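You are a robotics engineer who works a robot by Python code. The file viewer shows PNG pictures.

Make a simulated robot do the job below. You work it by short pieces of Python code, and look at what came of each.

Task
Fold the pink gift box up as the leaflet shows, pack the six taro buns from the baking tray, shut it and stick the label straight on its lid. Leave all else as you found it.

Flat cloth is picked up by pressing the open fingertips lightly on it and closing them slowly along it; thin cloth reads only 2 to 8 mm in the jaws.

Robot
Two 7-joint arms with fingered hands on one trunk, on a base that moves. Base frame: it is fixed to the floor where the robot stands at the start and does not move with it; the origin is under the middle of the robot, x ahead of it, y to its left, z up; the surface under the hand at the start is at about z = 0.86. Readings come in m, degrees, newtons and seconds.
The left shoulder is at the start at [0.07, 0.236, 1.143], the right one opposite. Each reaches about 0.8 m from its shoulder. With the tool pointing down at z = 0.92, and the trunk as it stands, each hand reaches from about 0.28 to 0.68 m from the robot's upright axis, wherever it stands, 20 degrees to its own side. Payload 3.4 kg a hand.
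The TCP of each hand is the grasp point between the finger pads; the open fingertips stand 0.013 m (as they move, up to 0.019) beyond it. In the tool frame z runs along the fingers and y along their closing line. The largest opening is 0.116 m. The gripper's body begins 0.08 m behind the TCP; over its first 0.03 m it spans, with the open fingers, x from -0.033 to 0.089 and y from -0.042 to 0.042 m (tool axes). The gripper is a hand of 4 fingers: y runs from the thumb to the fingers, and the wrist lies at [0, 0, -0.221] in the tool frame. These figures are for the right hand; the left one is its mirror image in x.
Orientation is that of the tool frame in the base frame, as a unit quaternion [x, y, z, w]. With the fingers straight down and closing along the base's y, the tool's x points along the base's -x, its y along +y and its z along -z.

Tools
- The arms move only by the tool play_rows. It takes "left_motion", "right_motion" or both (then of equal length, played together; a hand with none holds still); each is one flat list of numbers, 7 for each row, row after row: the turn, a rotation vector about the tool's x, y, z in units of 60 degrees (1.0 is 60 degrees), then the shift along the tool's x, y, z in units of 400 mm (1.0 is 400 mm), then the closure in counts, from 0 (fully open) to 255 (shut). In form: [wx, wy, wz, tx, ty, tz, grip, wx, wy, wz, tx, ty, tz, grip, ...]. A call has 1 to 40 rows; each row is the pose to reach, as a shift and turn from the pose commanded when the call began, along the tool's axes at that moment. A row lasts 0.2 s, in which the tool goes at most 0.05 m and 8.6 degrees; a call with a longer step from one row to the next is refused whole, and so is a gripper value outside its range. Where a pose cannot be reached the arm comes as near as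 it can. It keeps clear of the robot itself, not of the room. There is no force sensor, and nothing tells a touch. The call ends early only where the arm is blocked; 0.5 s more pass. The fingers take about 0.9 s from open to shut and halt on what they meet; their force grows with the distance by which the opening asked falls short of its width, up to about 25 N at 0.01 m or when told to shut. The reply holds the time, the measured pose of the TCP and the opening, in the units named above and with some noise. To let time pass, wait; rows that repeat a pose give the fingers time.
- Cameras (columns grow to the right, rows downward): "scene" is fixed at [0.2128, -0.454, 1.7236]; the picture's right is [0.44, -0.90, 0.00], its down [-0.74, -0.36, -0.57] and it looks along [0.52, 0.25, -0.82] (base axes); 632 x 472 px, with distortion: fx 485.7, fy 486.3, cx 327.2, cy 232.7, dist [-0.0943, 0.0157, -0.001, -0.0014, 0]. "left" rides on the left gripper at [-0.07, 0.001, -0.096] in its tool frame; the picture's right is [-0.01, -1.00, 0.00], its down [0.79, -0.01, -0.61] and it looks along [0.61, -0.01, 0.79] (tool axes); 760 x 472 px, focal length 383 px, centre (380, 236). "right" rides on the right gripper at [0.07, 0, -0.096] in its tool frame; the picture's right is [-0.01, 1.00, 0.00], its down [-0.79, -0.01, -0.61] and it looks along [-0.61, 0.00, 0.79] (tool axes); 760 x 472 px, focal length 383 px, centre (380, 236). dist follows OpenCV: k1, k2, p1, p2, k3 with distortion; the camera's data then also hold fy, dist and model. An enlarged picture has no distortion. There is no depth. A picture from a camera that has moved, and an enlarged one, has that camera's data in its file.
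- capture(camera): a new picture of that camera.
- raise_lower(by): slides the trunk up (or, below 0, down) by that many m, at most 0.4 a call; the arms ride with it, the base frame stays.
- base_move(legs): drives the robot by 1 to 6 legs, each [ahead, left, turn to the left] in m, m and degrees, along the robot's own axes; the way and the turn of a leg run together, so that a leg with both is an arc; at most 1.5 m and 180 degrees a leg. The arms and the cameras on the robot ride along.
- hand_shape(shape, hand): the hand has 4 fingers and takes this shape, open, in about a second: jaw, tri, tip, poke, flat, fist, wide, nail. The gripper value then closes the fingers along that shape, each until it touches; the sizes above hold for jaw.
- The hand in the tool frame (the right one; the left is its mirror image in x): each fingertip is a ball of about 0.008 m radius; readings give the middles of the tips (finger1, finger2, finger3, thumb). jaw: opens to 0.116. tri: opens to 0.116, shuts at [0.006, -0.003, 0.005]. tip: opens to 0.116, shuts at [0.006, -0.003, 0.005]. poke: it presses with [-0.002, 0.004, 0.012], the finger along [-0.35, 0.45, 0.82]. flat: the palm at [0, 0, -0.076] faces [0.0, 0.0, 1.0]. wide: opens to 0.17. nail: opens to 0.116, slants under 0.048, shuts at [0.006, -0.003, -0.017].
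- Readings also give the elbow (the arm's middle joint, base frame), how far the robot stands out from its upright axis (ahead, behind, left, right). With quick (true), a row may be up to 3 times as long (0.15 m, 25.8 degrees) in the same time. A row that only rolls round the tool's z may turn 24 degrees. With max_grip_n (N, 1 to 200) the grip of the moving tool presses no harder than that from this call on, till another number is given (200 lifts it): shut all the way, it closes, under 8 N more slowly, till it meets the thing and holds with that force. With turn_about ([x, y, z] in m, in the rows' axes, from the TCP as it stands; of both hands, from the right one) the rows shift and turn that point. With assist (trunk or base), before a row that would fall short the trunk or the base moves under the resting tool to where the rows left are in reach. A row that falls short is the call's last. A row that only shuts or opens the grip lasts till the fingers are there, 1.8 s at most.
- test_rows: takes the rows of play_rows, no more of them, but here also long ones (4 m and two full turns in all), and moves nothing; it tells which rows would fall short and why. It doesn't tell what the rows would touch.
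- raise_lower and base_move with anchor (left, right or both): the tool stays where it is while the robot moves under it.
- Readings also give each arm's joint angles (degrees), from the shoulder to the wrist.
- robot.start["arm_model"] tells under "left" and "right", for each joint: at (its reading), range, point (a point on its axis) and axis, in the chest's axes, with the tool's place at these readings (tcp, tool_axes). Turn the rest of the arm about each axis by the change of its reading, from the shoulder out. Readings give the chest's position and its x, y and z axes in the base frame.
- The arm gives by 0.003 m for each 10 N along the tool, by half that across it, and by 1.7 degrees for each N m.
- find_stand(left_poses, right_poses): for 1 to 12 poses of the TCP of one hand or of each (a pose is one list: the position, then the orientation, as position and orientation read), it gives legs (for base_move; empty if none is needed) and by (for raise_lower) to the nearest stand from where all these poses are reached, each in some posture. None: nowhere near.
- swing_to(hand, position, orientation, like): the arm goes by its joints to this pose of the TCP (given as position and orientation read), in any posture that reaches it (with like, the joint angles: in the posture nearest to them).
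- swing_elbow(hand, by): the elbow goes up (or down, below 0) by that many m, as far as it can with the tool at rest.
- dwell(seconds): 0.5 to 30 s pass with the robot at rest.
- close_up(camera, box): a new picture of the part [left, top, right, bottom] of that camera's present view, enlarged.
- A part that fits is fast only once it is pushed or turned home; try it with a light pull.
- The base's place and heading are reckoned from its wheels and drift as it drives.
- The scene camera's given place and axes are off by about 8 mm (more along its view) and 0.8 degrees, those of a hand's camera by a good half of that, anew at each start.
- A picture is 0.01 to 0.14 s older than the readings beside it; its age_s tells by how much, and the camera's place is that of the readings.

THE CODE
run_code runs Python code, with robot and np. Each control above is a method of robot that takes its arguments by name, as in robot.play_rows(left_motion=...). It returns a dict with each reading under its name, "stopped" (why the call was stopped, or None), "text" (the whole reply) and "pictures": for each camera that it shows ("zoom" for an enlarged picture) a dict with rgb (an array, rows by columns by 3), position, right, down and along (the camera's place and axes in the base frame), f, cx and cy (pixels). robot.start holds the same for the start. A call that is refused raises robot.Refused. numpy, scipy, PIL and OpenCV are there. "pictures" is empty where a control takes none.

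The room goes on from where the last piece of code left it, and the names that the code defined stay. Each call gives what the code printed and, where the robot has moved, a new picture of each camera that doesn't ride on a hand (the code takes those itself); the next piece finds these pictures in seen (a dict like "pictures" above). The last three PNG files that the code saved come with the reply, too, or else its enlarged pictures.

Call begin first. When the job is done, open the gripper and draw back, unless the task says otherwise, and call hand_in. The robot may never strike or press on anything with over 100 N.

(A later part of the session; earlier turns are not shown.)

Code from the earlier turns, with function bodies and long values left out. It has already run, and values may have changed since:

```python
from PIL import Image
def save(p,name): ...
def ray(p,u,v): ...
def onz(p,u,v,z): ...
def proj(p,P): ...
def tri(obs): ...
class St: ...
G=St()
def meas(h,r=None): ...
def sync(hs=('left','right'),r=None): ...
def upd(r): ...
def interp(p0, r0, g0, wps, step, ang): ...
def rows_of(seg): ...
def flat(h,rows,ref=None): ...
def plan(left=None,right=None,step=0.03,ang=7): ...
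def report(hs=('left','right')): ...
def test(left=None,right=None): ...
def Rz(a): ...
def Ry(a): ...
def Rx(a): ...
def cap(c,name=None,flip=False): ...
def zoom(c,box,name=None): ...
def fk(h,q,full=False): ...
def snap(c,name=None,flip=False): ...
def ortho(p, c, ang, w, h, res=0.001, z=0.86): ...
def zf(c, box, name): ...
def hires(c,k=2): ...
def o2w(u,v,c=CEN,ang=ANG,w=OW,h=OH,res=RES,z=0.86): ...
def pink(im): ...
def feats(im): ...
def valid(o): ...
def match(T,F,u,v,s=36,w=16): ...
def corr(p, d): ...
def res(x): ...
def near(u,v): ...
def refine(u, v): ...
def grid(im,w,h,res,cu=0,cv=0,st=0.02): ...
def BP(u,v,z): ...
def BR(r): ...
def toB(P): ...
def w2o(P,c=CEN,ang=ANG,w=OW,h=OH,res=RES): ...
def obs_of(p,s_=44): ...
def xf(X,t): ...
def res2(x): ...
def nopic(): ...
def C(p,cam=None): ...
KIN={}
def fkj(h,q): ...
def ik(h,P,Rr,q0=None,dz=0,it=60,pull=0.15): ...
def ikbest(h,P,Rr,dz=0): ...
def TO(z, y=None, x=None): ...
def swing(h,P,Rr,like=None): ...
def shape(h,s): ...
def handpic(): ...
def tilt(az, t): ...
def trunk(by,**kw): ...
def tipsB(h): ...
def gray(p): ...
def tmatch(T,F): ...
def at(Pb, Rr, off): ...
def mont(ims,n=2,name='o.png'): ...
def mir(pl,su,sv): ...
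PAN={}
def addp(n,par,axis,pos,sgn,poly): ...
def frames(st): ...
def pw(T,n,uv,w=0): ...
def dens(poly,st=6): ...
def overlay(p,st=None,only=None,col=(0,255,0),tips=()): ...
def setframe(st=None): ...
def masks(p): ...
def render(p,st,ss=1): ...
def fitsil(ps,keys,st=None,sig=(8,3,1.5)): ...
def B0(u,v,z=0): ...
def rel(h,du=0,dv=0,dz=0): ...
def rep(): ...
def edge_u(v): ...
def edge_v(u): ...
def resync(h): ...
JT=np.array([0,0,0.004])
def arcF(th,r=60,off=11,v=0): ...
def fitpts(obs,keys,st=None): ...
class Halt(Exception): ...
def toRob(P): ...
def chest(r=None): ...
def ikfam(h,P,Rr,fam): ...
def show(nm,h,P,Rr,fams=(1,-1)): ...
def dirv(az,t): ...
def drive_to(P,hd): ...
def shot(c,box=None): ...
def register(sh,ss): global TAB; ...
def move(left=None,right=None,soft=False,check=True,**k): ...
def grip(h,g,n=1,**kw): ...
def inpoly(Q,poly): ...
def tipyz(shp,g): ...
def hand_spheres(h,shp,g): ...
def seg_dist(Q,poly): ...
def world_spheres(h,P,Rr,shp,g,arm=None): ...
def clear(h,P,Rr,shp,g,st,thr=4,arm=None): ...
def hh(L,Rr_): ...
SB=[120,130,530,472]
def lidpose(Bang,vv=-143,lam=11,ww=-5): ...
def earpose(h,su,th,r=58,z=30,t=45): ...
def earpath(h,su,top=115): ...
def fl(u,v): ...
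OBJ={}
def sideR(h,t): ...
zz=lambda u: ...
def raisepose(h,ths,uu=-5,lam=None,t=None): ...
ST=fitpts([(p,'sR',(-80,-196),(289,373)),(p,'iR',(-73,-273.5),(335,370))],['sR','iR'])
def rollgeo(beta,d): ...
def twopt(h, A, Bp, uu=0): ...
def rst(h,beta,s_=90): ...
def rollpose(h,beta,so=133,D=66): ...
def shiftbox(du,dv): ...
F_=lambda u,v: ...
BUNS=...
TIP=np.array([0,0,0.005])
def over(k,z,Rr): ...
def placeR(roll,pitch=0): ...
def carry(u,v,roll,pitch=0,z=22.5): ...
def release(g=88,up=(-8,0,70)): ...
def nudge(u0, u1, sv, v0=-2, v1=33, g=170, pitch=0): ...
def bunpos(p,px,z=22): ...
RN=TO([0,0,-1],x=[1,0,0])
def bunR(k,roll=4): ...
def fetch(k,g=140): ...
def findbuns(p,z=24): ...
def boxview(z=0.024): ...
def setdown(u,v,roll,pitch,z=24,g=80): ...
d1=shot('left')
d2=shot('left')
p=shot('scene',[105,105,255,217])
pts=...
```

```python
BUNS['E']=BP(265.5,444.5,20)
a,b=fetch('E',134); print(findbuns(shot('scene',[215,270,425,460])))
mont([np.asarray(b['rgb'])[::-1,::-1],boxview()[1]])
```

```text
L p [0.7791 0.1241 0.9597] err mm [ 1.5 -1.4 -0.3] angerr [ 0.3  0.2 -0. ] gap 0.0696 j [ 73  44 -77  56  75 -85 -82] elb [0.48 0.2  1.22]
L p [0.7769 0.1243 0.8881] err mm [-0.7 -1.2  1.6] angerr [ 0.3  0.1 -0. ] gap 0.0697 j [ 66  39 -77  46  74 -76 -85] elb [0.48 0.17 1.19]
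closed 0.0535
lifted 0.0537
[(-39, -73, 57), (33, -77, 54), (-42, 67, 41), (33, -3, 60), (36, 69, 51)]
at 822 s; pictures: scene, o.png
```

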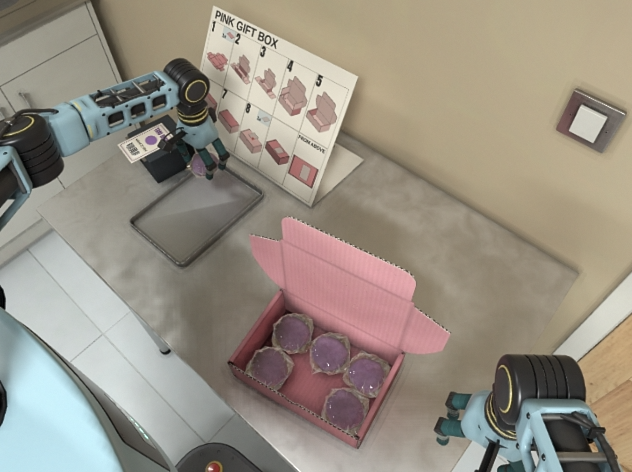

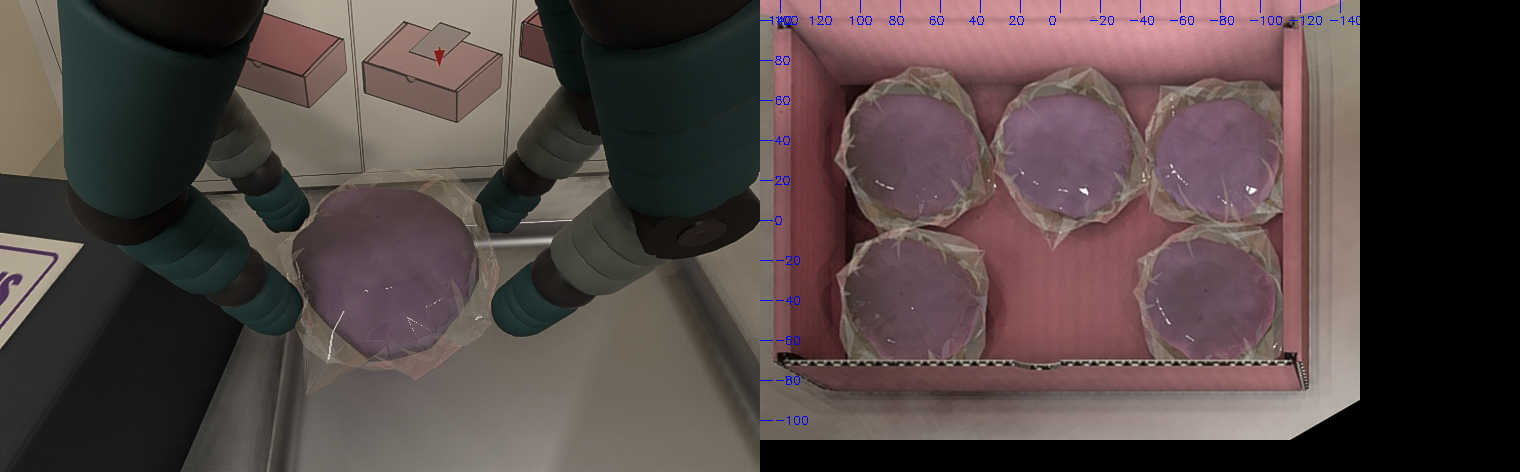

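```python
setdown(-35,0,0,0,z=28,g=98)
```

```text
{}
gap 0.0537
L p [ 0.4473 -0.2968  0.8935] err mm [-0.6  0.7  0.5] angerr [ 0.1  0.1 -0.1] gap 0.0538 j [ 60   3 -91  91  60 -88   6] elb [0.47 0.01 1.14]
open 0.0715
at 837 s; pictures: scene, o.png
```

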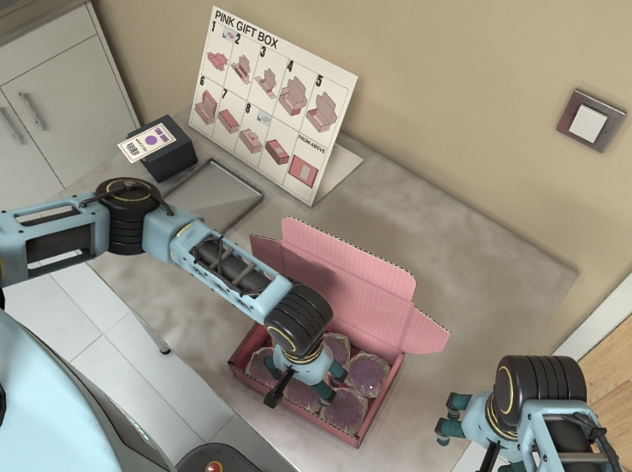

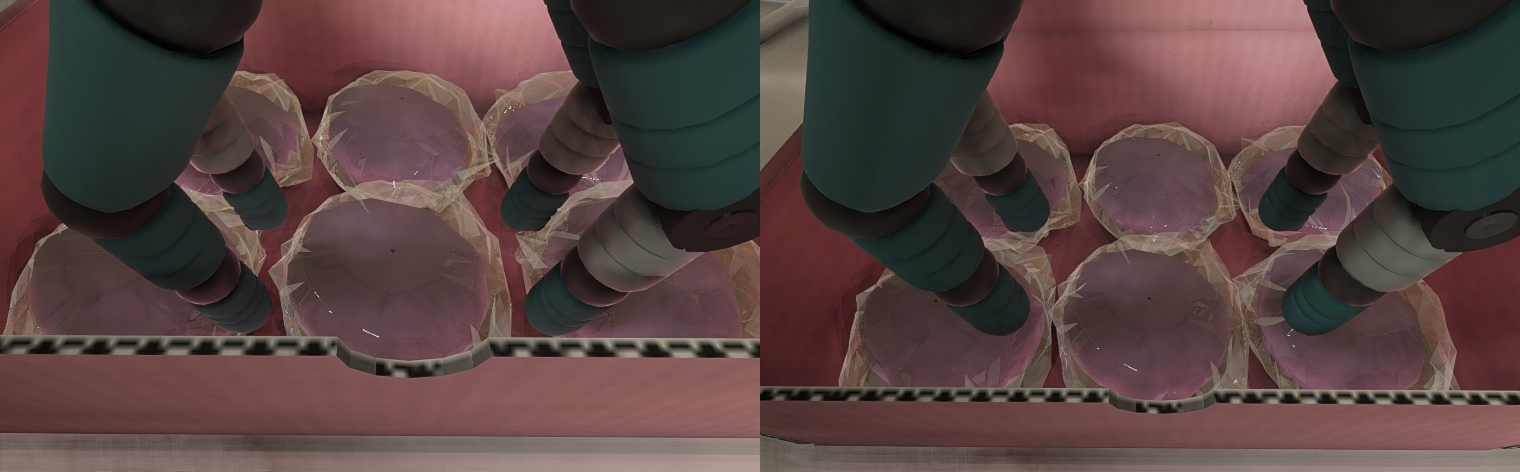

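```python
move(left=[(rel('left',0,0,60),None),(BP(-10,20,150),TO(tilt(180,15),x=[1,0,0]),0)],step=0.02,quiet=True,max_grip_n=200)
a=shot('left'); ah=C(hires('left'))
move(left=[(BP(-20,230,170),RN)],quiet=True)
p,o=boxview()
mont([np.asarray(a['rgb'])[::-1,::-1],o,overlay(p),overlay(a)[::-1,::-1]])
```

```text
at 840 s; pictures: scene, o.png
```

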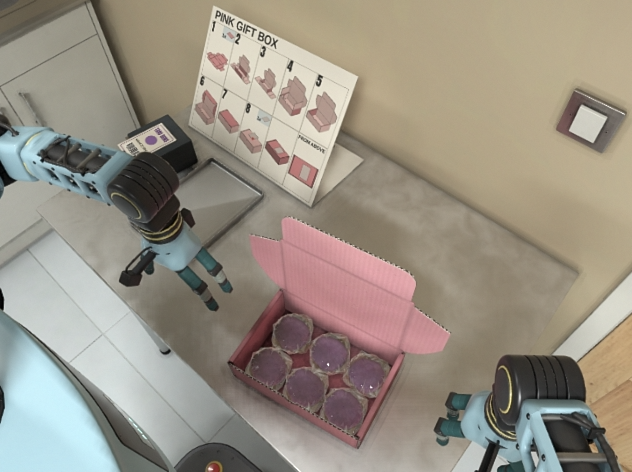

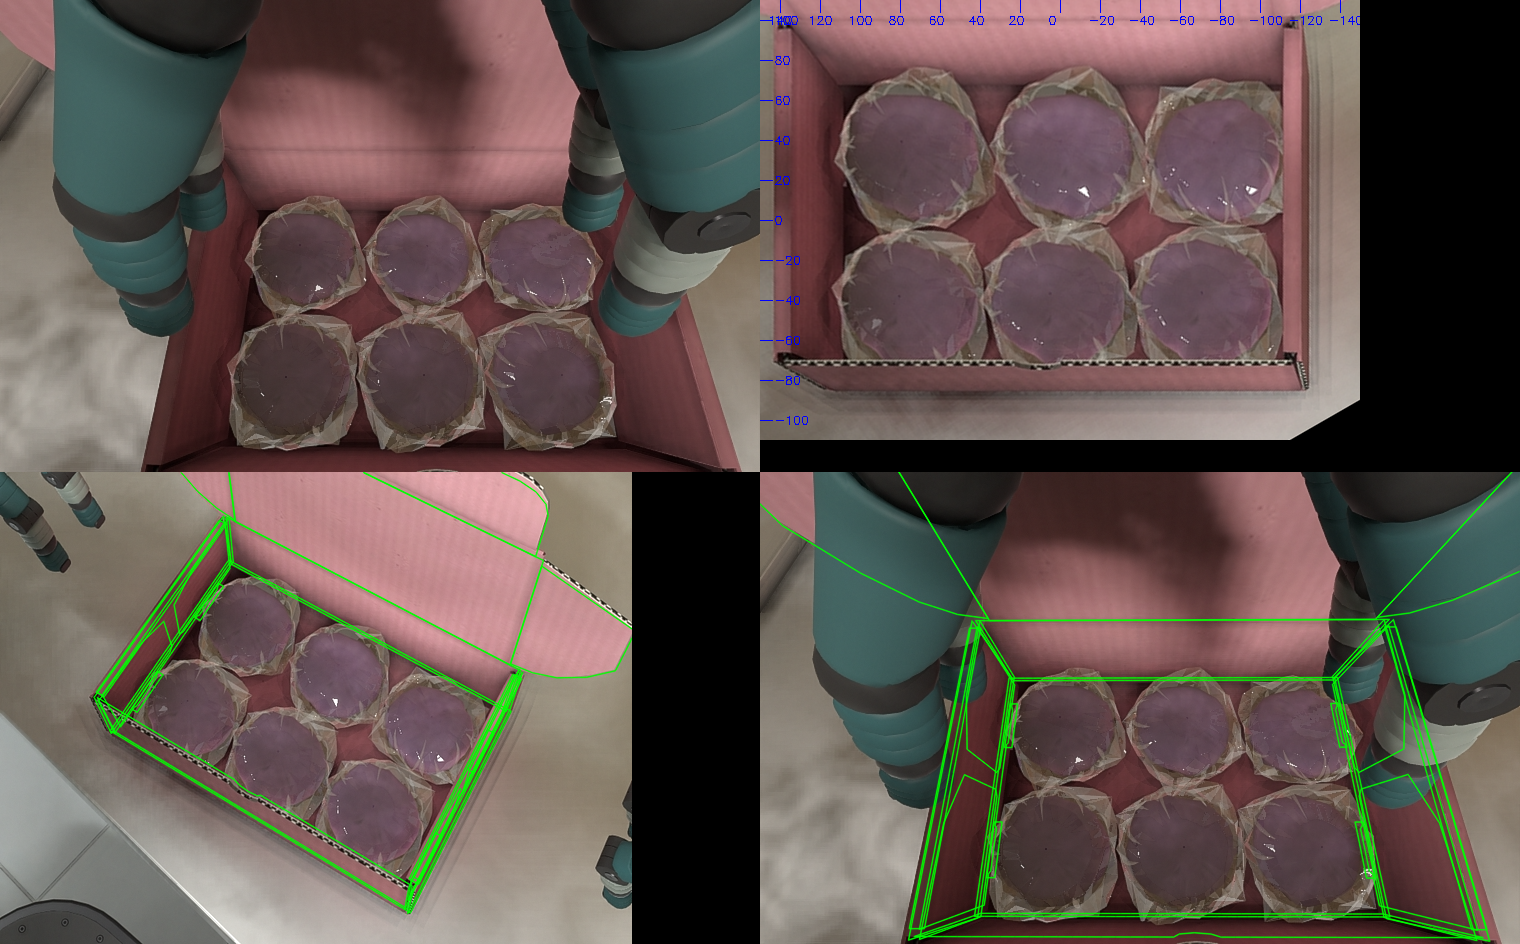

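```python
p=shot('scene',SB); st=fitsil([p],['x','y','a','B','lid','tuck','dL','dR'],dict(ST,F=86),sig=(4,2))
ST.update({k:st[k] for k in('x','y','a','B','lid','tuck')}); ST['F']=86; setframe()
def lidpt(uv,w=0,n='lid',st=None): return toB(pw(frames(st or ST),n,[(uv[0],uv[1],w)])[0])
print(lidpt((243,112)),lidpt((352,0),n='tuck'))
def flappath(h,top=119,z=165,t=65,r=47):
    sv=1 if h=='left' else -1; Rr=sideR(h,t); u0=lidpt((151+z-73,0))[0]; W=[]
    def tip(th,r):
        a=np.radians(th); return np.array([u0,112])+r*np.array([-np.sin(a),np.cos(a)])+11*np.array([np.cos(a),np.sin(a)])
    for th in(-12,0,15,30,45,60,75): c=tip(th,r); W.append((c[0]+19,c[1],th))
    W.append((u0-r-14,124,89))
    for th in(100,110,top): c=tip(th,r-2); W.append((c[0]-19,c[1],th))
    return [(at((u,sv*s_,z),Rr,JT),Rr) for u,s_,th in W],[w[2] for w in W]
def tuckpinch(v,t=15,uf=352):
    Rr=TO(tilt(0,t),y=[-1,0,0]); return at(lidpt((uf,v),n='tuck'),Rr,TIP),Rr
for h,v in(('right',-15),('left',15)):
    P,Rr=tuckpinch(v); q,e,m,pts=ik(h,P,Rr); print(h,np.round(q),round(e,3),m,np.round(toB(pts[3])))
    o='left' if h=='right' else 'right'; W,ths=flappath(o); q=[40,60,-60,100,120,-60,-80]
    for (Pp,Rp_),th in list(zip(W,ths))[::2]:
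        q,e,m,pts2=ik(o,Pp,Rp_,q); A_=(Pp,Rp_,'jaw',255); B_=(P,Rr,'jaw',255)
        print('  ',th,np.round(toB(Pp)),np.round(q),round(e,3),clear(o,Pp,Rp_,'jaw',255,dict(ST,**{'d'+o[0].upper():max(th,0)}),4,pts2[3]),hh(A_,B_)[0] if o=='left' else hh(B_,A_)[0])
nopic()
```

```text
{'x': 481.5, 'y': -298.8, 'a': -3.8, 'B': 86.5, 'lid': 1.9, 'tuck': -0.4, 'dL': 1.3, 'dR': 2.0}
[ 86.0343 112.     165.2268] [ 89.4231   0.     274.1736]
right [ -54.  147.   66.  111.  103.  -70. -115.] 0.007 0.0 [-136. -268.  547.]
   -12 [126. 159. 167.] [ 31.  52. -42. 100. 115. -55. -69.] 0.0 {} 162
   15 [103. 164. 167.] [ 22.  51. -33. 105. 110. -57. -66.] 0.0 {'dL:tip+o': 1, 'dL:dist+o': 1, 'dL:tip-o': 2} 165
   45 [ 80. 157. 167.] [ 15.  50. -28. 111. 105. -57. -62.] 0.0 {'dL:tip+o': -1, 'dL:dist+o': 1, 'dL:tip-o': 3} 159
   75 [ 62. 138. 167.] [ 13.  48. -27. 115. 100. -56. -58.] 0.0 {'dL:tip+o': -1, 'dL:dist+o': 2, 'dL:tip-o': 3} 141
   100 [ 21. 119. 167.] [  7.  48. -28. 124.  94. -52. -53.] 0.0 {'dL:tip+x': -1, 'dL:dist+x': 2, 'dL:tip-x': 3} 130
   119 [ 22. 103. 167.] [  9.  45. -30. 123.  90. -52. -50.] 0.0 {'dL:tip+x': -1, 'dL:dist+x': 2, 'dL:tip-x': 3} 117
left [108.   6. -95.  89.  93. -87. -90.] 0.0 27.86189660154248 [ -2. 318. 498.]
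   -12 [ 126. -159.  167.] [ 48.  44. -42.  58. 122. -93. -94.] 0.0 {} 162
   15 [ 103. -164.  167.] [ 42.  47. -36.  66. 122. -93. -92.] 0.0 {'dR:tip+x': 1, 'dR:dist+x': 1, 'dR:tip-x': 2} 165
   45 [  80. -157.  167.] [ 34.  50. -31.  75. 121. -91. -90.] 0.0 {'dR:tip+x': -1, 'dR:dist+x': 1, 'dR:tip-x': 3} 159
   75 [  62. -138.  167.] [ 28.  51. -26.  83. 120. -88. -87.] 0.0 {'dR:tip+x': -1, 'dR:dist+x': 2, 'dR:tip-x': 3} 141
   100 [  21. -119.  167.] [ 14.  54. -17.  97. 120. -84. -83.] 0.0 {'dR:tip+o': -1, 'dR:dist+o': 2, 'dR:tip-o': 3} 130
   119 [  22. -103.  167.] [ 14.  52. -17.  98. 117. -83. -81.] 0.0 {'dR:tip+o': -1, 'dR:dist+o': 2, 'dR:tip-o': 3} 117
at 840 s; pictures: n.png
```

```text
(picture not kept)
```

```python
trunk(0.06)
P,Rr=tuckpinch(-15); show('pinch','right',P,Rr,(-1,)); W,ths=flappath('right'); show('flapR','right',*W[0],(-1,))
up=np.array([0,0,0.05])
move(right=[(BP(-20,-170,300),None,150),(BP(30,-60,340),Rr,150),(P+up,Rr,150)])
b=shot('right'); mont([overlay(b)],1)
```

```text
L p [ 0.4798 -0.0688  1.0886] err mm [ 1.4  0.2 -1.4] angerr [ 0.   0.2 -0. ] gap 0.116 j [ 68  53 -73 136  80 -98  -3] elb [0.46 0.24 1.27]
R p [ 0.4351 -0.5674  1.0889] err mm [ 0.4 -0.2 -1.1] angerr [-0.1  0.2 -0. ] gap 0.0711 j [-19 115   4 122 103 -65 -63] elb [ 0.17 -0.65  1.44]
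chest [-358.6378  125.4939  473.9   ]
pinch  | [  93   37  -90  113   79  -85 -111] m29
flapR  | [  51   40  -54   46  127  -91 -106] m24
R p [ 0.569  -0.3181  1.1873] err mm [ 0.6  1.4 -1.7] angerr [-0.3 -0.1 -0.1] gap 0.0483 j [ -59  147   69  112   99  -72 -112] elb [ 0.34 -0.56  1.46]
at 847 s; pictures: scene, o.png
```

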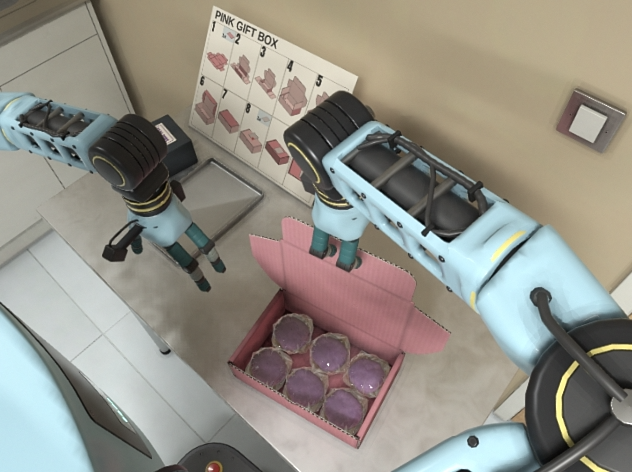

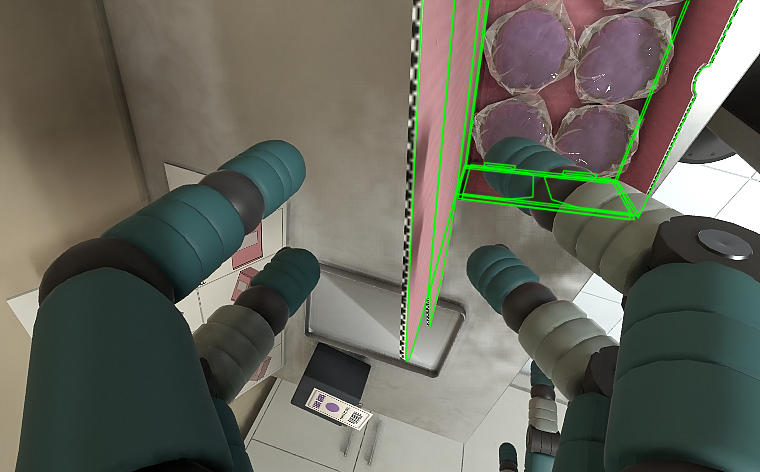

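```python
move(right=[(P,Rr,150)],step=0.012); grip('right',255,max_grip_n=10); print(G.last['right_finger_gap'])
W,ths=flappath('left'); LE=W[0][1]
move(left=[(BP(20,260,200),None,255),(BP(128,240,190),LE),(W[0][0],LE)])
move(left=W[1:],step=0.008)
p=shot('scene',[220,190,440,400]); b=shot('right'); upd(robot.dwell(seconds=3))
move(left=[(BP(20,165,167),LE)],step=0.012)
p2=shot('scene',[220,190,440,400]); b2=shot('right')
mont([overlay(p,dict(ST,dL=119)),overlay(b,dict(ST,dL=119)),overlay(p2,dict(ST,dL=90)),overlay(b2,dict(ST,dL=90))])
```

```text
R p [ 0.5687 -0.3193  1.1386] err mm [ 0.3  0.2 -0.4] angerr [-0.2 -0.2 -0.1] gap 0.0483 j [ -65  147   67  114   91  -69 -109] elb [ 0.35 -0.56  1.43]
0.0005
L p [ 0.6173 -0.149   1.0285] err mm [ 0.1 -1.   1.8] angerr [0.2 0.2 0.2] gap 0.0002 j [ 41  54 -64  93 130 -45 -84] elb [0.41 0.25 1.21]
L p [ 0.5109 -0.191   1.0269] err mm [0.4 6.  0.2] angerr [ 0.3 -0.   0.5] gap 0.0002 j [ 38  60 -72 116 116 -26 -70] elb [0.39 0.27 1.21]
L p [ 0.5125 -0.1364  1.0278] err mm [ 0.3 -1.   0.8] angerr [0.1 0.1 0.1] gap 0.0002 j [ 31  69 -66 117 130 -31 -86] elb [0.36 0.3  1.24]
at 865 s; pictures: scene, o.png
```

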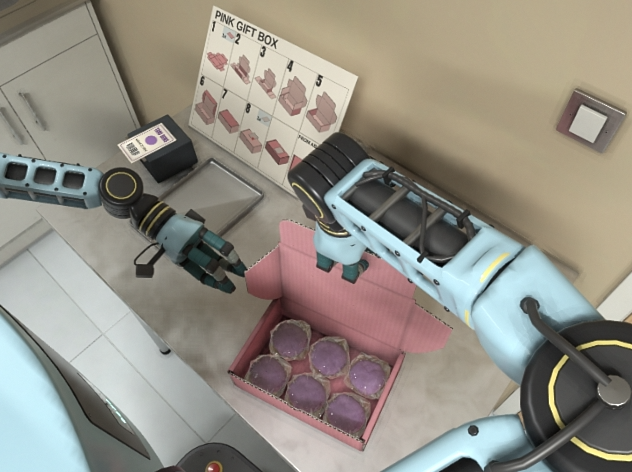

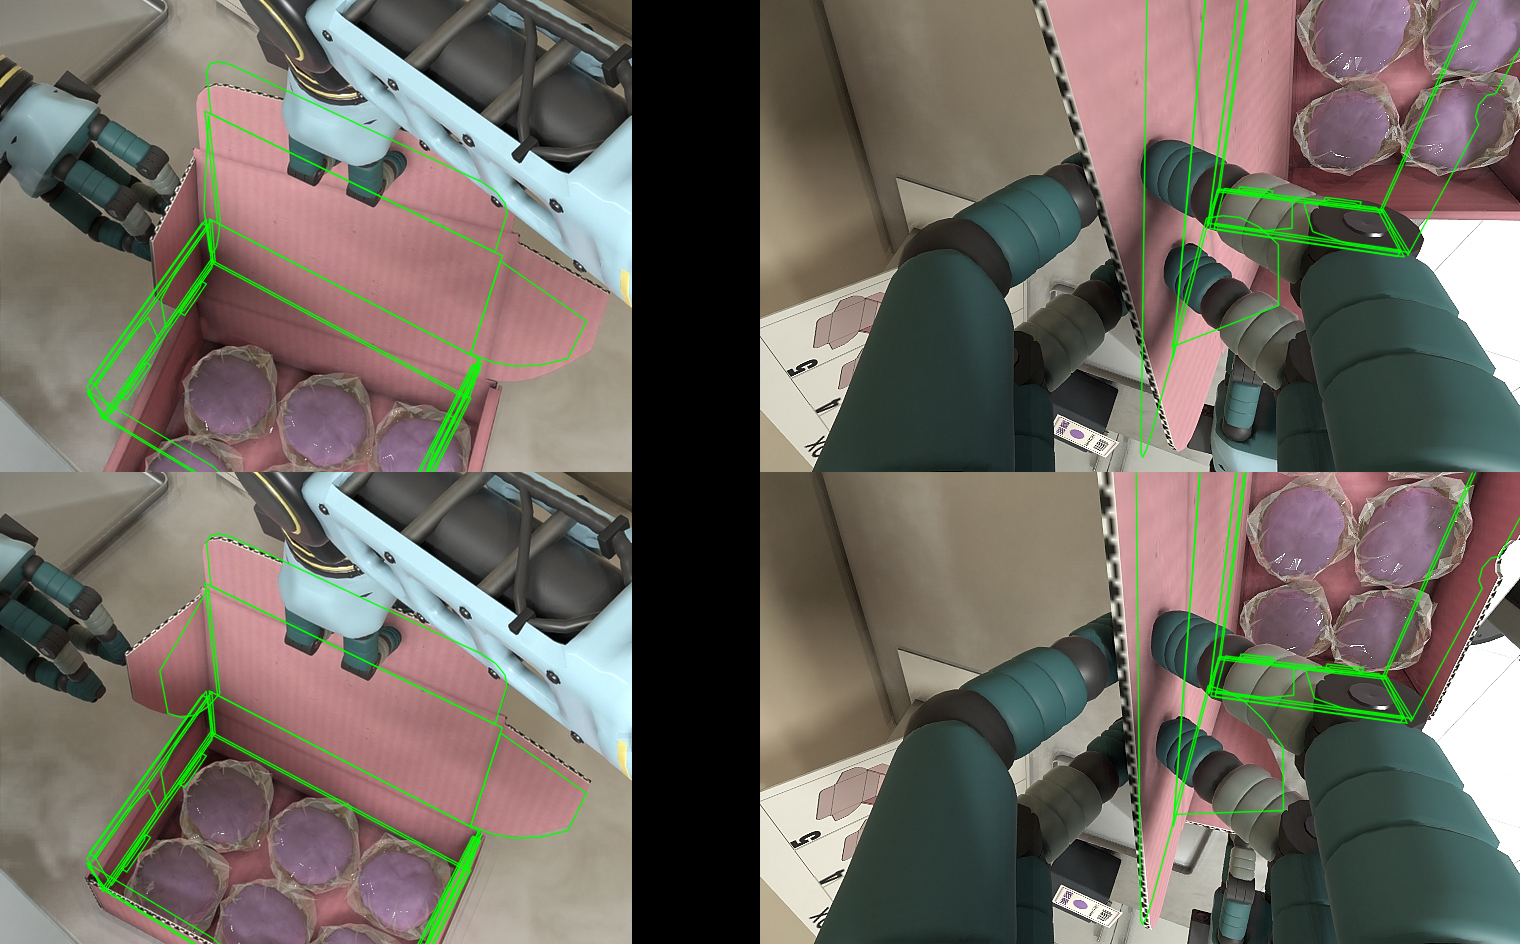

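```python
move(left=[(BP(20,230,175),LE)],quiet=True)
grip('right',150,max_grip_n=200); move(right=[(rel('right',0,0,50),None)],step=0.015,quiet=True)
p=shot('scene',[200,190,480,472]); b=shot('right'); mont([overlay(p,dict(ST,dL=50)),p,b])
```

```text
at 869 s; pictures: scene, o.png
```

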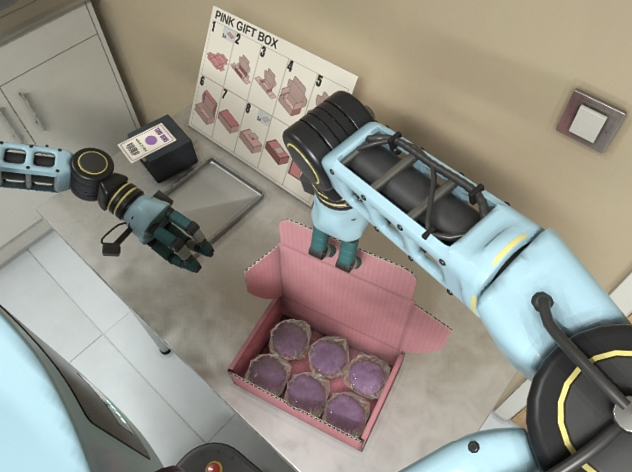

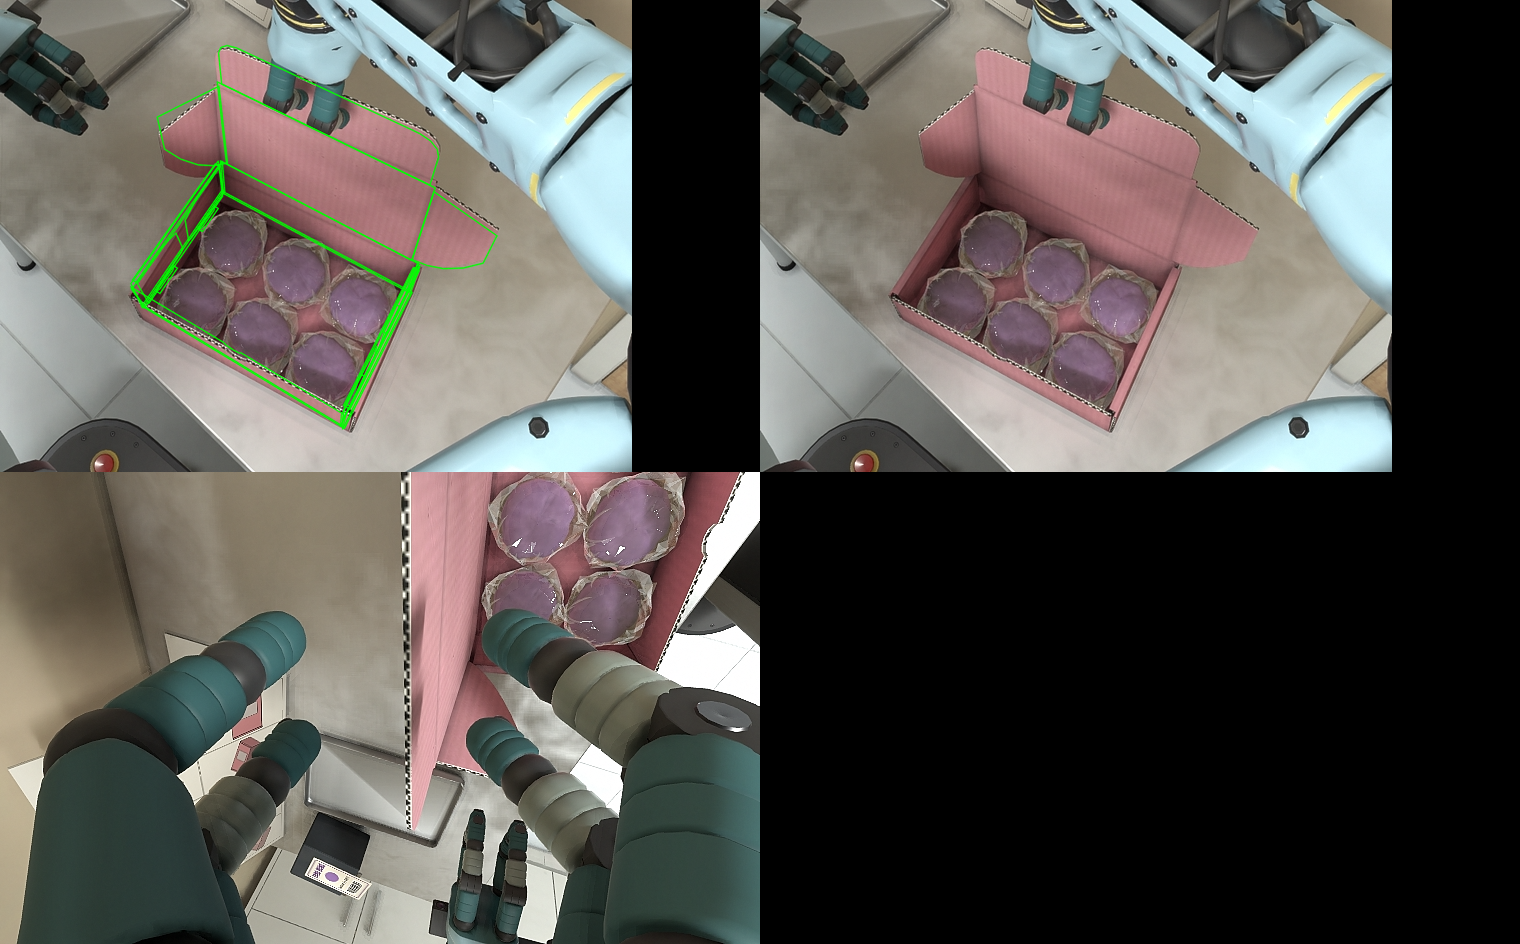

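```python
import inspect
for n in PAN: print(n,{k:(np.round(v).astype(int).tolist() if k=='poly' else v) for k,v in PAN[n].items()})
p=shot('scene',[200,190,480,472])
Image.fromarray(np.asarray(p['rgb']).astype(np.uint8)).resize((p['rgb'].shape[1]*2,p['rgb'].shape[0]*2),Image.LANCZOS).save('a.png')
print(p['rgb'].shape)
```

```text
floor {'par': None, 'axis': None, 'pos': 0, 'sgn': 0, 'poly': [[-79, -123], [79, -123], [79, 123], [-79, 123]]}
F {'par': 'floor', 'axis': 'u', 'pos': -79, 'sgn': -1, 'poly': [[-79, -120], [-151, -120], [-151, -10], [-144, -7], [-141, 0], [-144, 7], [-151, 10], [-151, 120], [-79, 120]]}
B {'par': 'floor', 'axis': 'u', 'pos': 79, 'sgn': 1, 'poly': [[79, -120], [151, -120], [151, 120], [79, 120]]}
lid {'par': 'B', 'axis': 'u', 'pos': 151, 'sgn': 1, 'poly': [[151, -112], [305, -112], [305, 112], [151, 112]]}
tuck {'par': 'lid', 'axis': 'u', 'pos': 305, 'sgn': 1, 'poly': [[305, -107], [352, -107], [362, -104], [369, -97], [372, -87], [372, 87], [369, 97], [362, 104], [352, 107], [305, 107]]}
eFL {'par': 'F', 'axis': 'v', 'pos': 120, 'sgn': 1, 'poly': [[-82, 120], [-82, 190], [-86, 194], [-133, 194], [-146, 168], [-149, 120]]}
eBL {'par': 'B', 'axis': 'v', 'pos': 120, 'sgn': 1, 'poly': [[82, 120], [82, 190], [86, 194], [133, 194], [146, 168], [149, 120]]}
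dL {'par': 'lid', 'axis': 'v', 'pos': 112, 'sgn': 1, 'poly': [[153, 112], [157, 128], [168, 144], [190, 161], [218, 175], [277, 175], [298, 112]]}
sL {'par': 'floor', 'axis': 'v', 'pos': 123, 'sgn': 1, 'poly': [[-80, 123], [80, 123], [80, 196], [-80, 196]]}
tL {'par': 'sL', 'axis': 'v', 'pos': 196, 'sgn': 1, 'poly': [[-76, 196], [76, 196], [76, 202], [-76, 202]]}
iL {'par': 'tL', 'axis': 'v', 'pos': 202.5, 'sgn': 1, 'poly': [[-76, 202], [76, 202], [73, 274], [56, 274], [54, 276], [29, 276], [27, 274], [-27, 274], [-29, 276], [-54, 276], [-56, 274], [-73, 274]]}
eFR {'par': 'F', 'axis': 'v', 'pos': -120, 'sgn': -1, 'poly': [[-82, -120], [-82, -190], [-86, -194], [-133, -194], [-146, -168], [-149, -120]]}
eBR {'par': 'B', 'axis': 'v', 'pos': -120, 'sgn': -1, 'poly': [[82, -120], [82, -190], [86, -194], [133, -194], [146, -168], [149, -120]]}
dR {'par': 'lid', 'axis': 'v', 'pos': -112, 'sgn': -1, 'poly': [[153, -112], [157, -128], [168, -144], [190, -161], [218, -175], [277, -175], [298, -112]]}
sR {'par': 'floor', 'axis': 'v', 'pos': -123, 'sgn': -1, 'poly': [[-80, -123], [80, -123], [80, -196], [-80, -196]]}
tR {'par': 'sR', 'axis': 'v', 'pos': -196, 'sgn': -1, 'poly': [[-76, -196], [76, -196], [76, -202], [-76, -202]]}
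iR {'par': 'tR', 'axis': 'v', 'pos': -202.5, 'sgn': -1, 'poly': [[-76, -202], [76, -202], [73, -274], [56, -274], [54, -276], [29, -276], [27, -274], [-27, -274], [-29, -276], [-54, -276], [-56, -274], [-73, -274]]}
(472, 632, 3)
at 869 s; pictures: a.png
```

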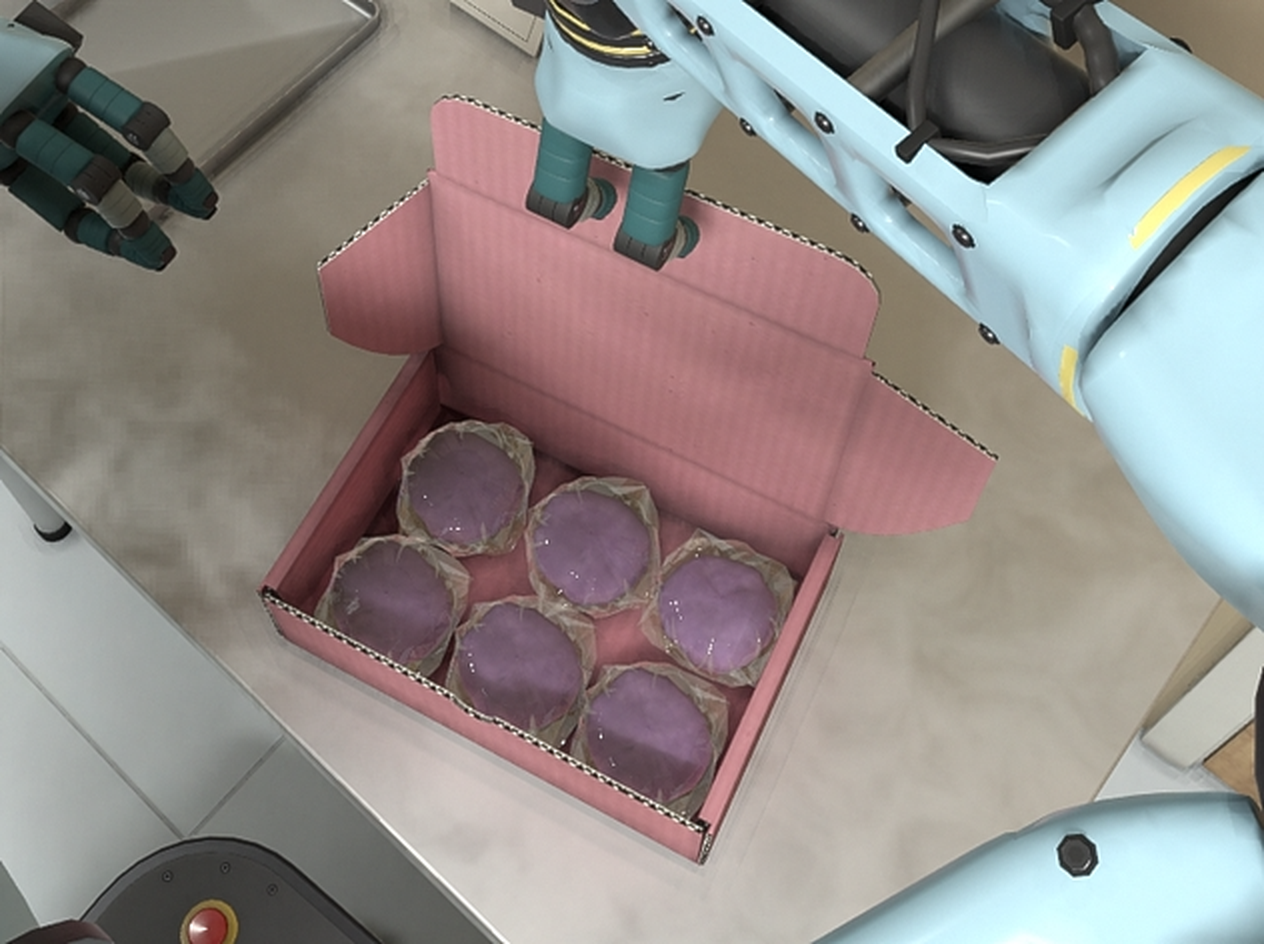

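```python
ob=[(p,'F',[(-151,120)],(132.5,295.5)),(p,'F',[(-151,-120)],(352.5,413.5)),(p,'F',[(-79,-120)],(351,430)),
(p,'lid',[(305,112)],(215,87.5)),(p,'lid',[(305,-112)],(436.5,182)),(p,'dL',[(277,175)],(160,133)),(p,'dR',[(277,-175)],(498,229.5)),
(p,'B',[(151,-120)],(418.5,266)),(p,'tuck',[(372,-87),(372,87)],(235,51)),(p,'tuck',[(372,-87),(372,87)],(400,122.5))]
st=dict(ST); st['dL']=55
st=fitpts(ob,['x','y','a','lid','dL','dR','tuck'],st)
im=overlay(p,st,only=['F','B','lid','dL','dR','tuck','tL','tR'])
Image.fromarray(im).resize((1264,944),Image.LANCZOS).save('a.png')
```

```text
{'x': 479.0, 'y': -302.8, 'a': -1.4, 'lid': 1.6, 'dL': 62.4, 'dR': 0.9, 'tuck': 0.6} [-0.9  1.9 -1.4  3.3 -1.9 -2.  -0.3 -2.3  0.9  1.6 -0.4  0.3  1.6  0.7  2.3 -5.3  0.6 -0.6]
at 869 s; pictures: a.png
```

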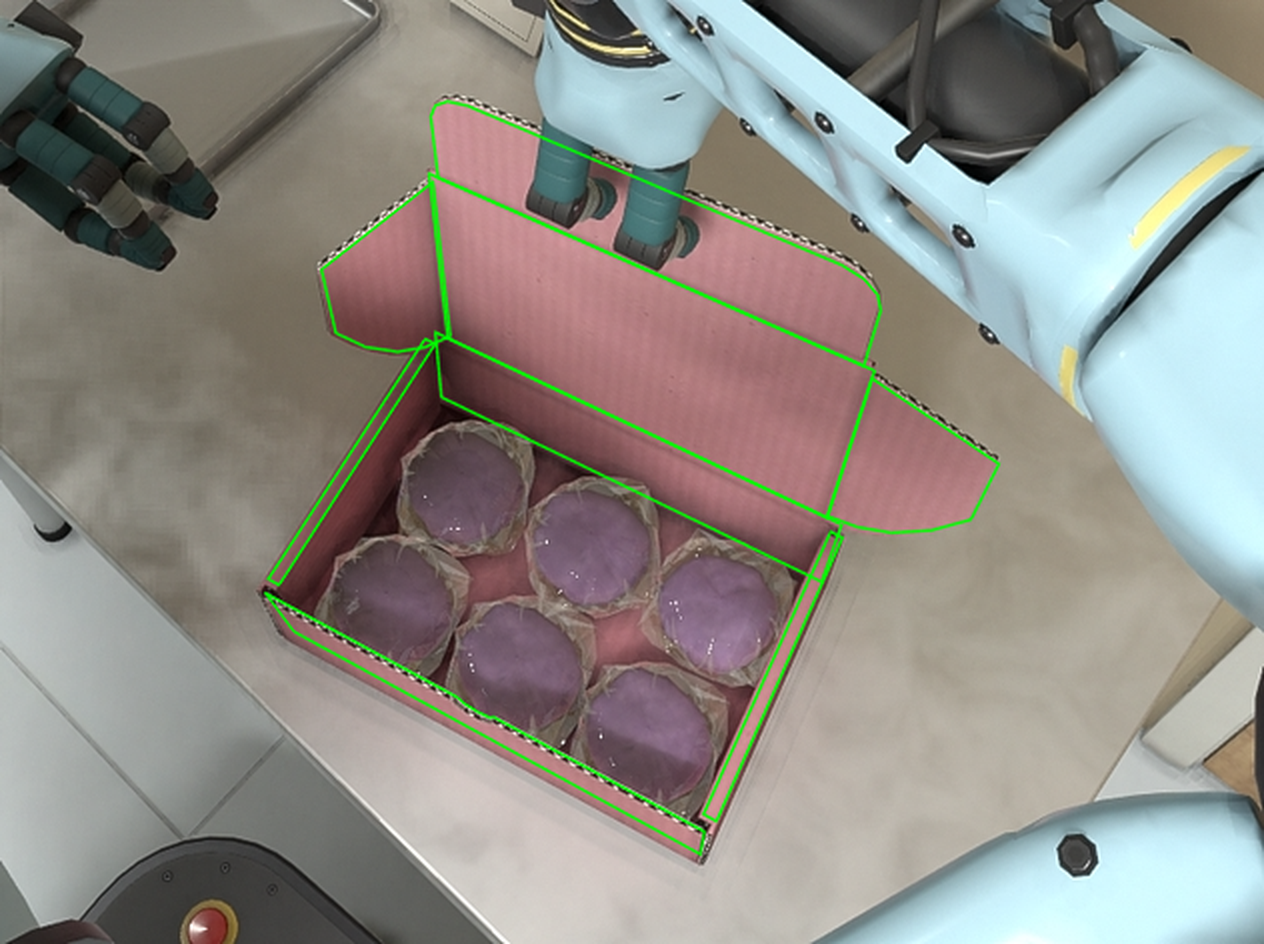

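```python
pa=shot('scene',[235,320,355,410]); pb=shot('scene',[330,335,450,425]); pc=shot('scene',[315,382,435,472]); pd=shot('scene',[255,205,375,295])
mont([pa,pb,pc,pd])
```

```text
at 869 s; pictures: o.png
```

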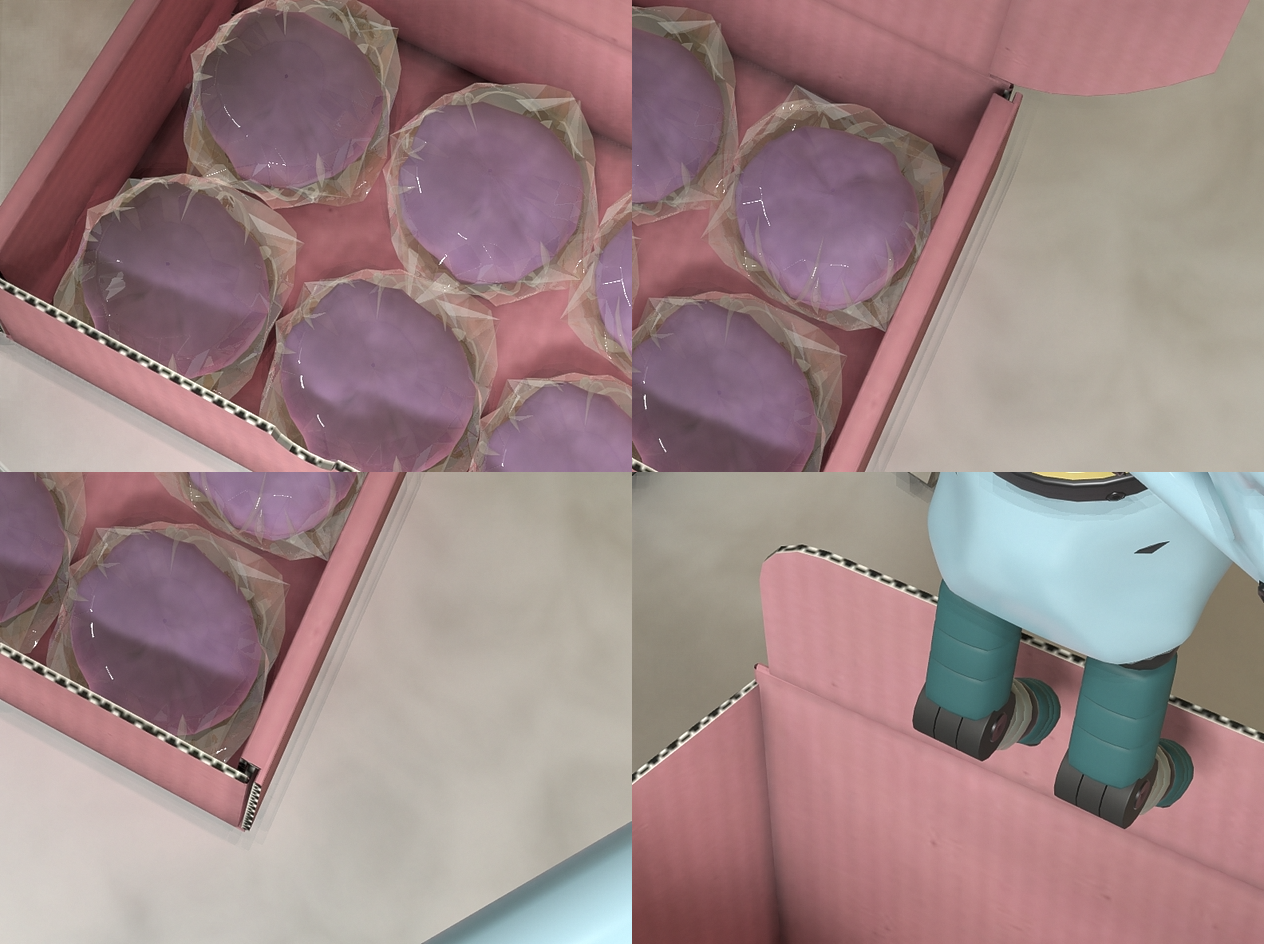

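```python
ob2=[(pa,'F',[(-151,120),(-151,20)],(100,337)),(pa,'F',[(-151,120),(-151,20)],(200,395)),
(pc,'F',[(-151,-120)],(247,305)),(pc,'F',[(-79,-120)],(246,353)),(pc,'tR',[(-76,-199)],(256,291)),(pb,'tR',[(76,-199)],(375,99)),
(pd,'lid',[(305,112)],(126,194)),(pd,'tuck',[(372,-87),(372,87)],(260,108)),(pd,'tuck',[(372,-87),(372,87)],(600,255)),
(pb,'lid',[(151,-112),(151,112)],(220,18)),(pb,'lid',[(151,-112),(151,112)],(340,72))]
st2=fitpts(ob2+ob[:1]+ob[4:7],['x','y','a','F','B','lid','dL','dR','tuck','sR'],st)
im=overlay(p,st2,only=['F','B','lid','dL','dR','tuck','tL','tR'])
Image.fromarray(im).resize((1264,944),Image.LANCZOS).save('a.png')
```

```text
{'x': 476.1, 'y': -303.0, 'a': -1.1, 'F': 88.4, 'B': 90.1, 'lid': -5.2, 'dL': 63.6, 'dR': 1.4, 'tuck': 2.9, 'sR': 90.2} [-0.5  3.4  3.2  3.7 -6.  -1.2  0.7  0.6 -0.2 -2.   0.  -0.2  2.3 -2.2 -1.   1.  -0.6  2.7  1.3  0.  -0.8  0.6  1.2  0.5]
at 869 s; pictures: a.png
```

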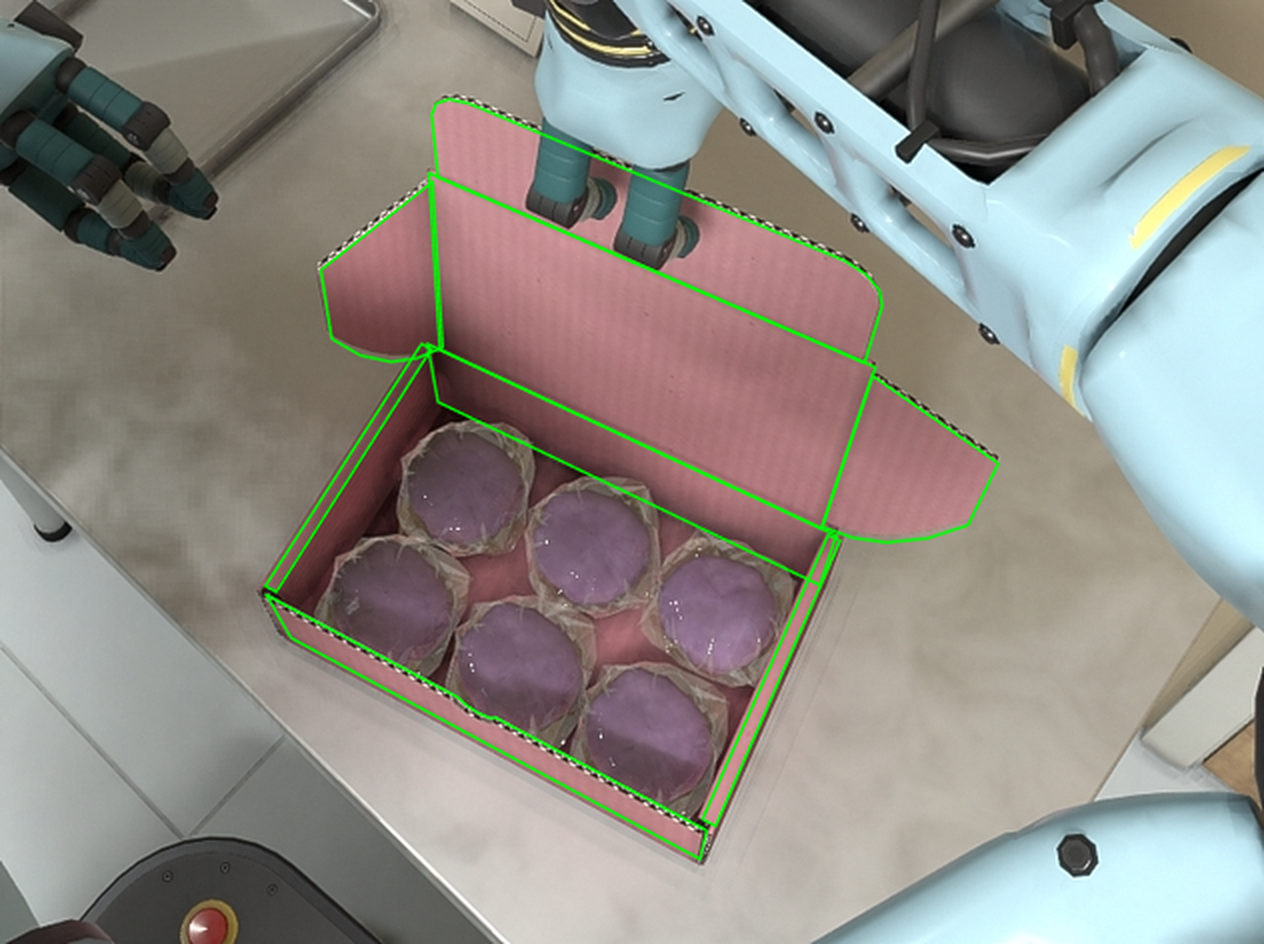

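```python
print(JT,TIP)
ST.update(st2); setframe()
print([round(float(edge_u(v))) for v in (-123,0,123)])
```

```text
[0.    0.    0.004] [0.    0.    0.005]
[-171, -142, -112]
at 869 s; pictures: none, as the robot has not moved
```

```python
def axesB(n,st):
    M=frames(st)[n][0]*1000; return Rz(-G.a).as_matrix()@M   # columns: flat u, v, w in box frame
def dustpinch(h,th,t=35,r=36,uf=258,back=0,lead=0,st=None):
    st=dict(st or ST); sv=1 if h=='left' else -1; n='dL' if h=='left' else 'dR'; st[n]=th
    Pb=lidpt((uf,sv*(112+r)),n=n,st=st); s2=dict(st); s2[n]=th+lead; A=axesB(n,s2); up=A[:,0]; out=sv*A[:,1]
    z=-up*np.cos(np.radians(t))-out*np.sin(np.radians(t)); x=out if h=='right' else -out
    Rr=TO(z,x=x); return at(Pb-z*back,Rr,TIP),Rr,st
q=None
for th,back,g in[(1,70,150),(1,0,150),(1,0,255),(30,0,255),(60,0,255),(90,0,255),(100,0,255),(100,0,150),(70,0,150),(70,60,150)]:
    P,Rr,s_=dustpinch('right',th,back=back)
    show((th,back,np.round(toB(P))),'right',P,Rr); print('    ',clear('right',P,Rr,'jaw',g,s_,thr=8))
print(np.round(KIN['right']['lo']*57.3),np.round(KIN['right']['hi']*57.3))
```

```text
(1, 70, array([  92., -191.,  241.]))  | [ 70  57 -71  78 -65  89  11] m26 | [  60   54  -55   78  107  -94 -167] m4
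     {}
(1, 0, array([  88., -151.,  184.]))  | [ 61  55 -69  82 -70  81  13] m33 | [  53   52  -56   82  103  -86 -166] m6
     {}
(1, 0, array([  88., -151.,  184.]))  | [ 61  55 -69  82 -70  81  13] m33 | [  53   52  -56   82  103  -86 -166] m6
     {'dR:tip+o': -4, 'dR:tip-x': -4, 'dR:tip+x': -4}
(30, 0, array([  69., -146.,  186.]))  | [ 54  70 -66 106 -80  60  48] m37 | [  60   70  -74  106  102  -58 -132] m37
     {'dR:tip+x': -4, 'dR:tip+o': -4, 'dR:tip-o': -4}
(60, 0, array([  55., -131.,  187.]))  | [  53   76  -69  126 -110   52  101] m18 | [ 80  76 -98 126  72 -46 -76] m18
     {'dR:tip-o': -4, 'dR:tip+o': -4, 'dR:tip+x': -4}
(90, 0, array([  50., -112.,  188.]))  | [  47   65  -66  134 -139   74  149] m9 | [ 77  67 -97 134  45 -66 -22] m9
     {'dR:tip+x': -4, 'dR:tip+o': -4, 'dR:tip-o': -4}
(100, 0, array([  51., -105.,  187.]))  | [  42   57  -62  134 -145   86  158] m10 | [ 77  60 -98 134  42 -75  -9] m10
     {'dR:tip+o': -4, 'dR:tip+x': -4, 'dR:tip-o': -4}
(100, 0, array([  51., -105.,  187.]))  | [  42   57  -62  134 -145   86  158] m10 | [ 77  60 -98 134  42 -75  -9] m10
     {'lid:tip+o': 5}
(70, 0, array([  52., -125.,  187.]))  | [  52   74  -70  130 -121   56  120] m14 | [ 78  75 -98 130  60 -50 -56] m14
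     {}
(70, 60, array([  25., -137.,  239.]))  | [  57   84  -66  138 -111   58  118] m5 | [ 82  84 -92 138  69 -56 -61] m6
     {}
[ -66.  -23. -147.    2. -164. -115. -172.] [170. 147. 147. 144. 164. 115. 172.]
at 869 s; pictures: none, as the robot has not moved
```

```python
report(); print(toB(G.cmd['right'][0]),toB(G.cmd['left'][0]), toB(chest()[0]))
Rr=G.cmd['right'][1]
for tgt in [(60,-60,400),(40,-200,400),(40,-300,400)]:
    print(tgt,test(right=[(BP(88,-15,380),Rr),(BP(*tgt),Rr)])[:200])
mont([cap('scene')],1)
```

```text
L p [ 0.517  -0.0695  1.0368] err mm [0.5 1.1 1.8] angerr [0.1 0.1 0.1] gap 0.0002 j [  23   80  -58  116  145  -39 -100] elb [0.34 0.32 1.28]
R p [ 0.5679 -0.3182  1.1897] err mm [-0.5  1.3  0.7] angerr [-0.1 -0.  -0. ] gap 0.0473 j [ -59  146   69  112   99  -73 -112] elb [ 0.34 -0.56  1.45]
[ 92.5812 -14.7482 329.0032] [ 35.9619 233.1647 175.    ] [-346.3732  148.1603  475.    ]
(60, -60, 400) every row is in reach
right fingertips at the last pose, as now bent (base frame): [[0.504, -0.381, 1.248], [0.507, -0.343, 1.248], [0.569, -0.347, 1.263], [0.566, -0.385, 1.263]]
(40, -200, 400) every row is in reach
right fingertips at the last pose, as now bent (base frame): [[0.482, -0.52, 1.248], [0.484, -0.482, 1.248], [0.546, -0.486, 1.263], [0.544, -0.524, 1.263]]
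(40, -300, 400) every row is in reach
right fingertips at the last pose, as now bent (base frame): [[0.48, -0.62, 1.248], [0.482, -0.582, 1.248], [0.544, -0.586, 1.263], [0.542, -0.624, 1.263]]
at 869 s; pictures: scene, o.png
```

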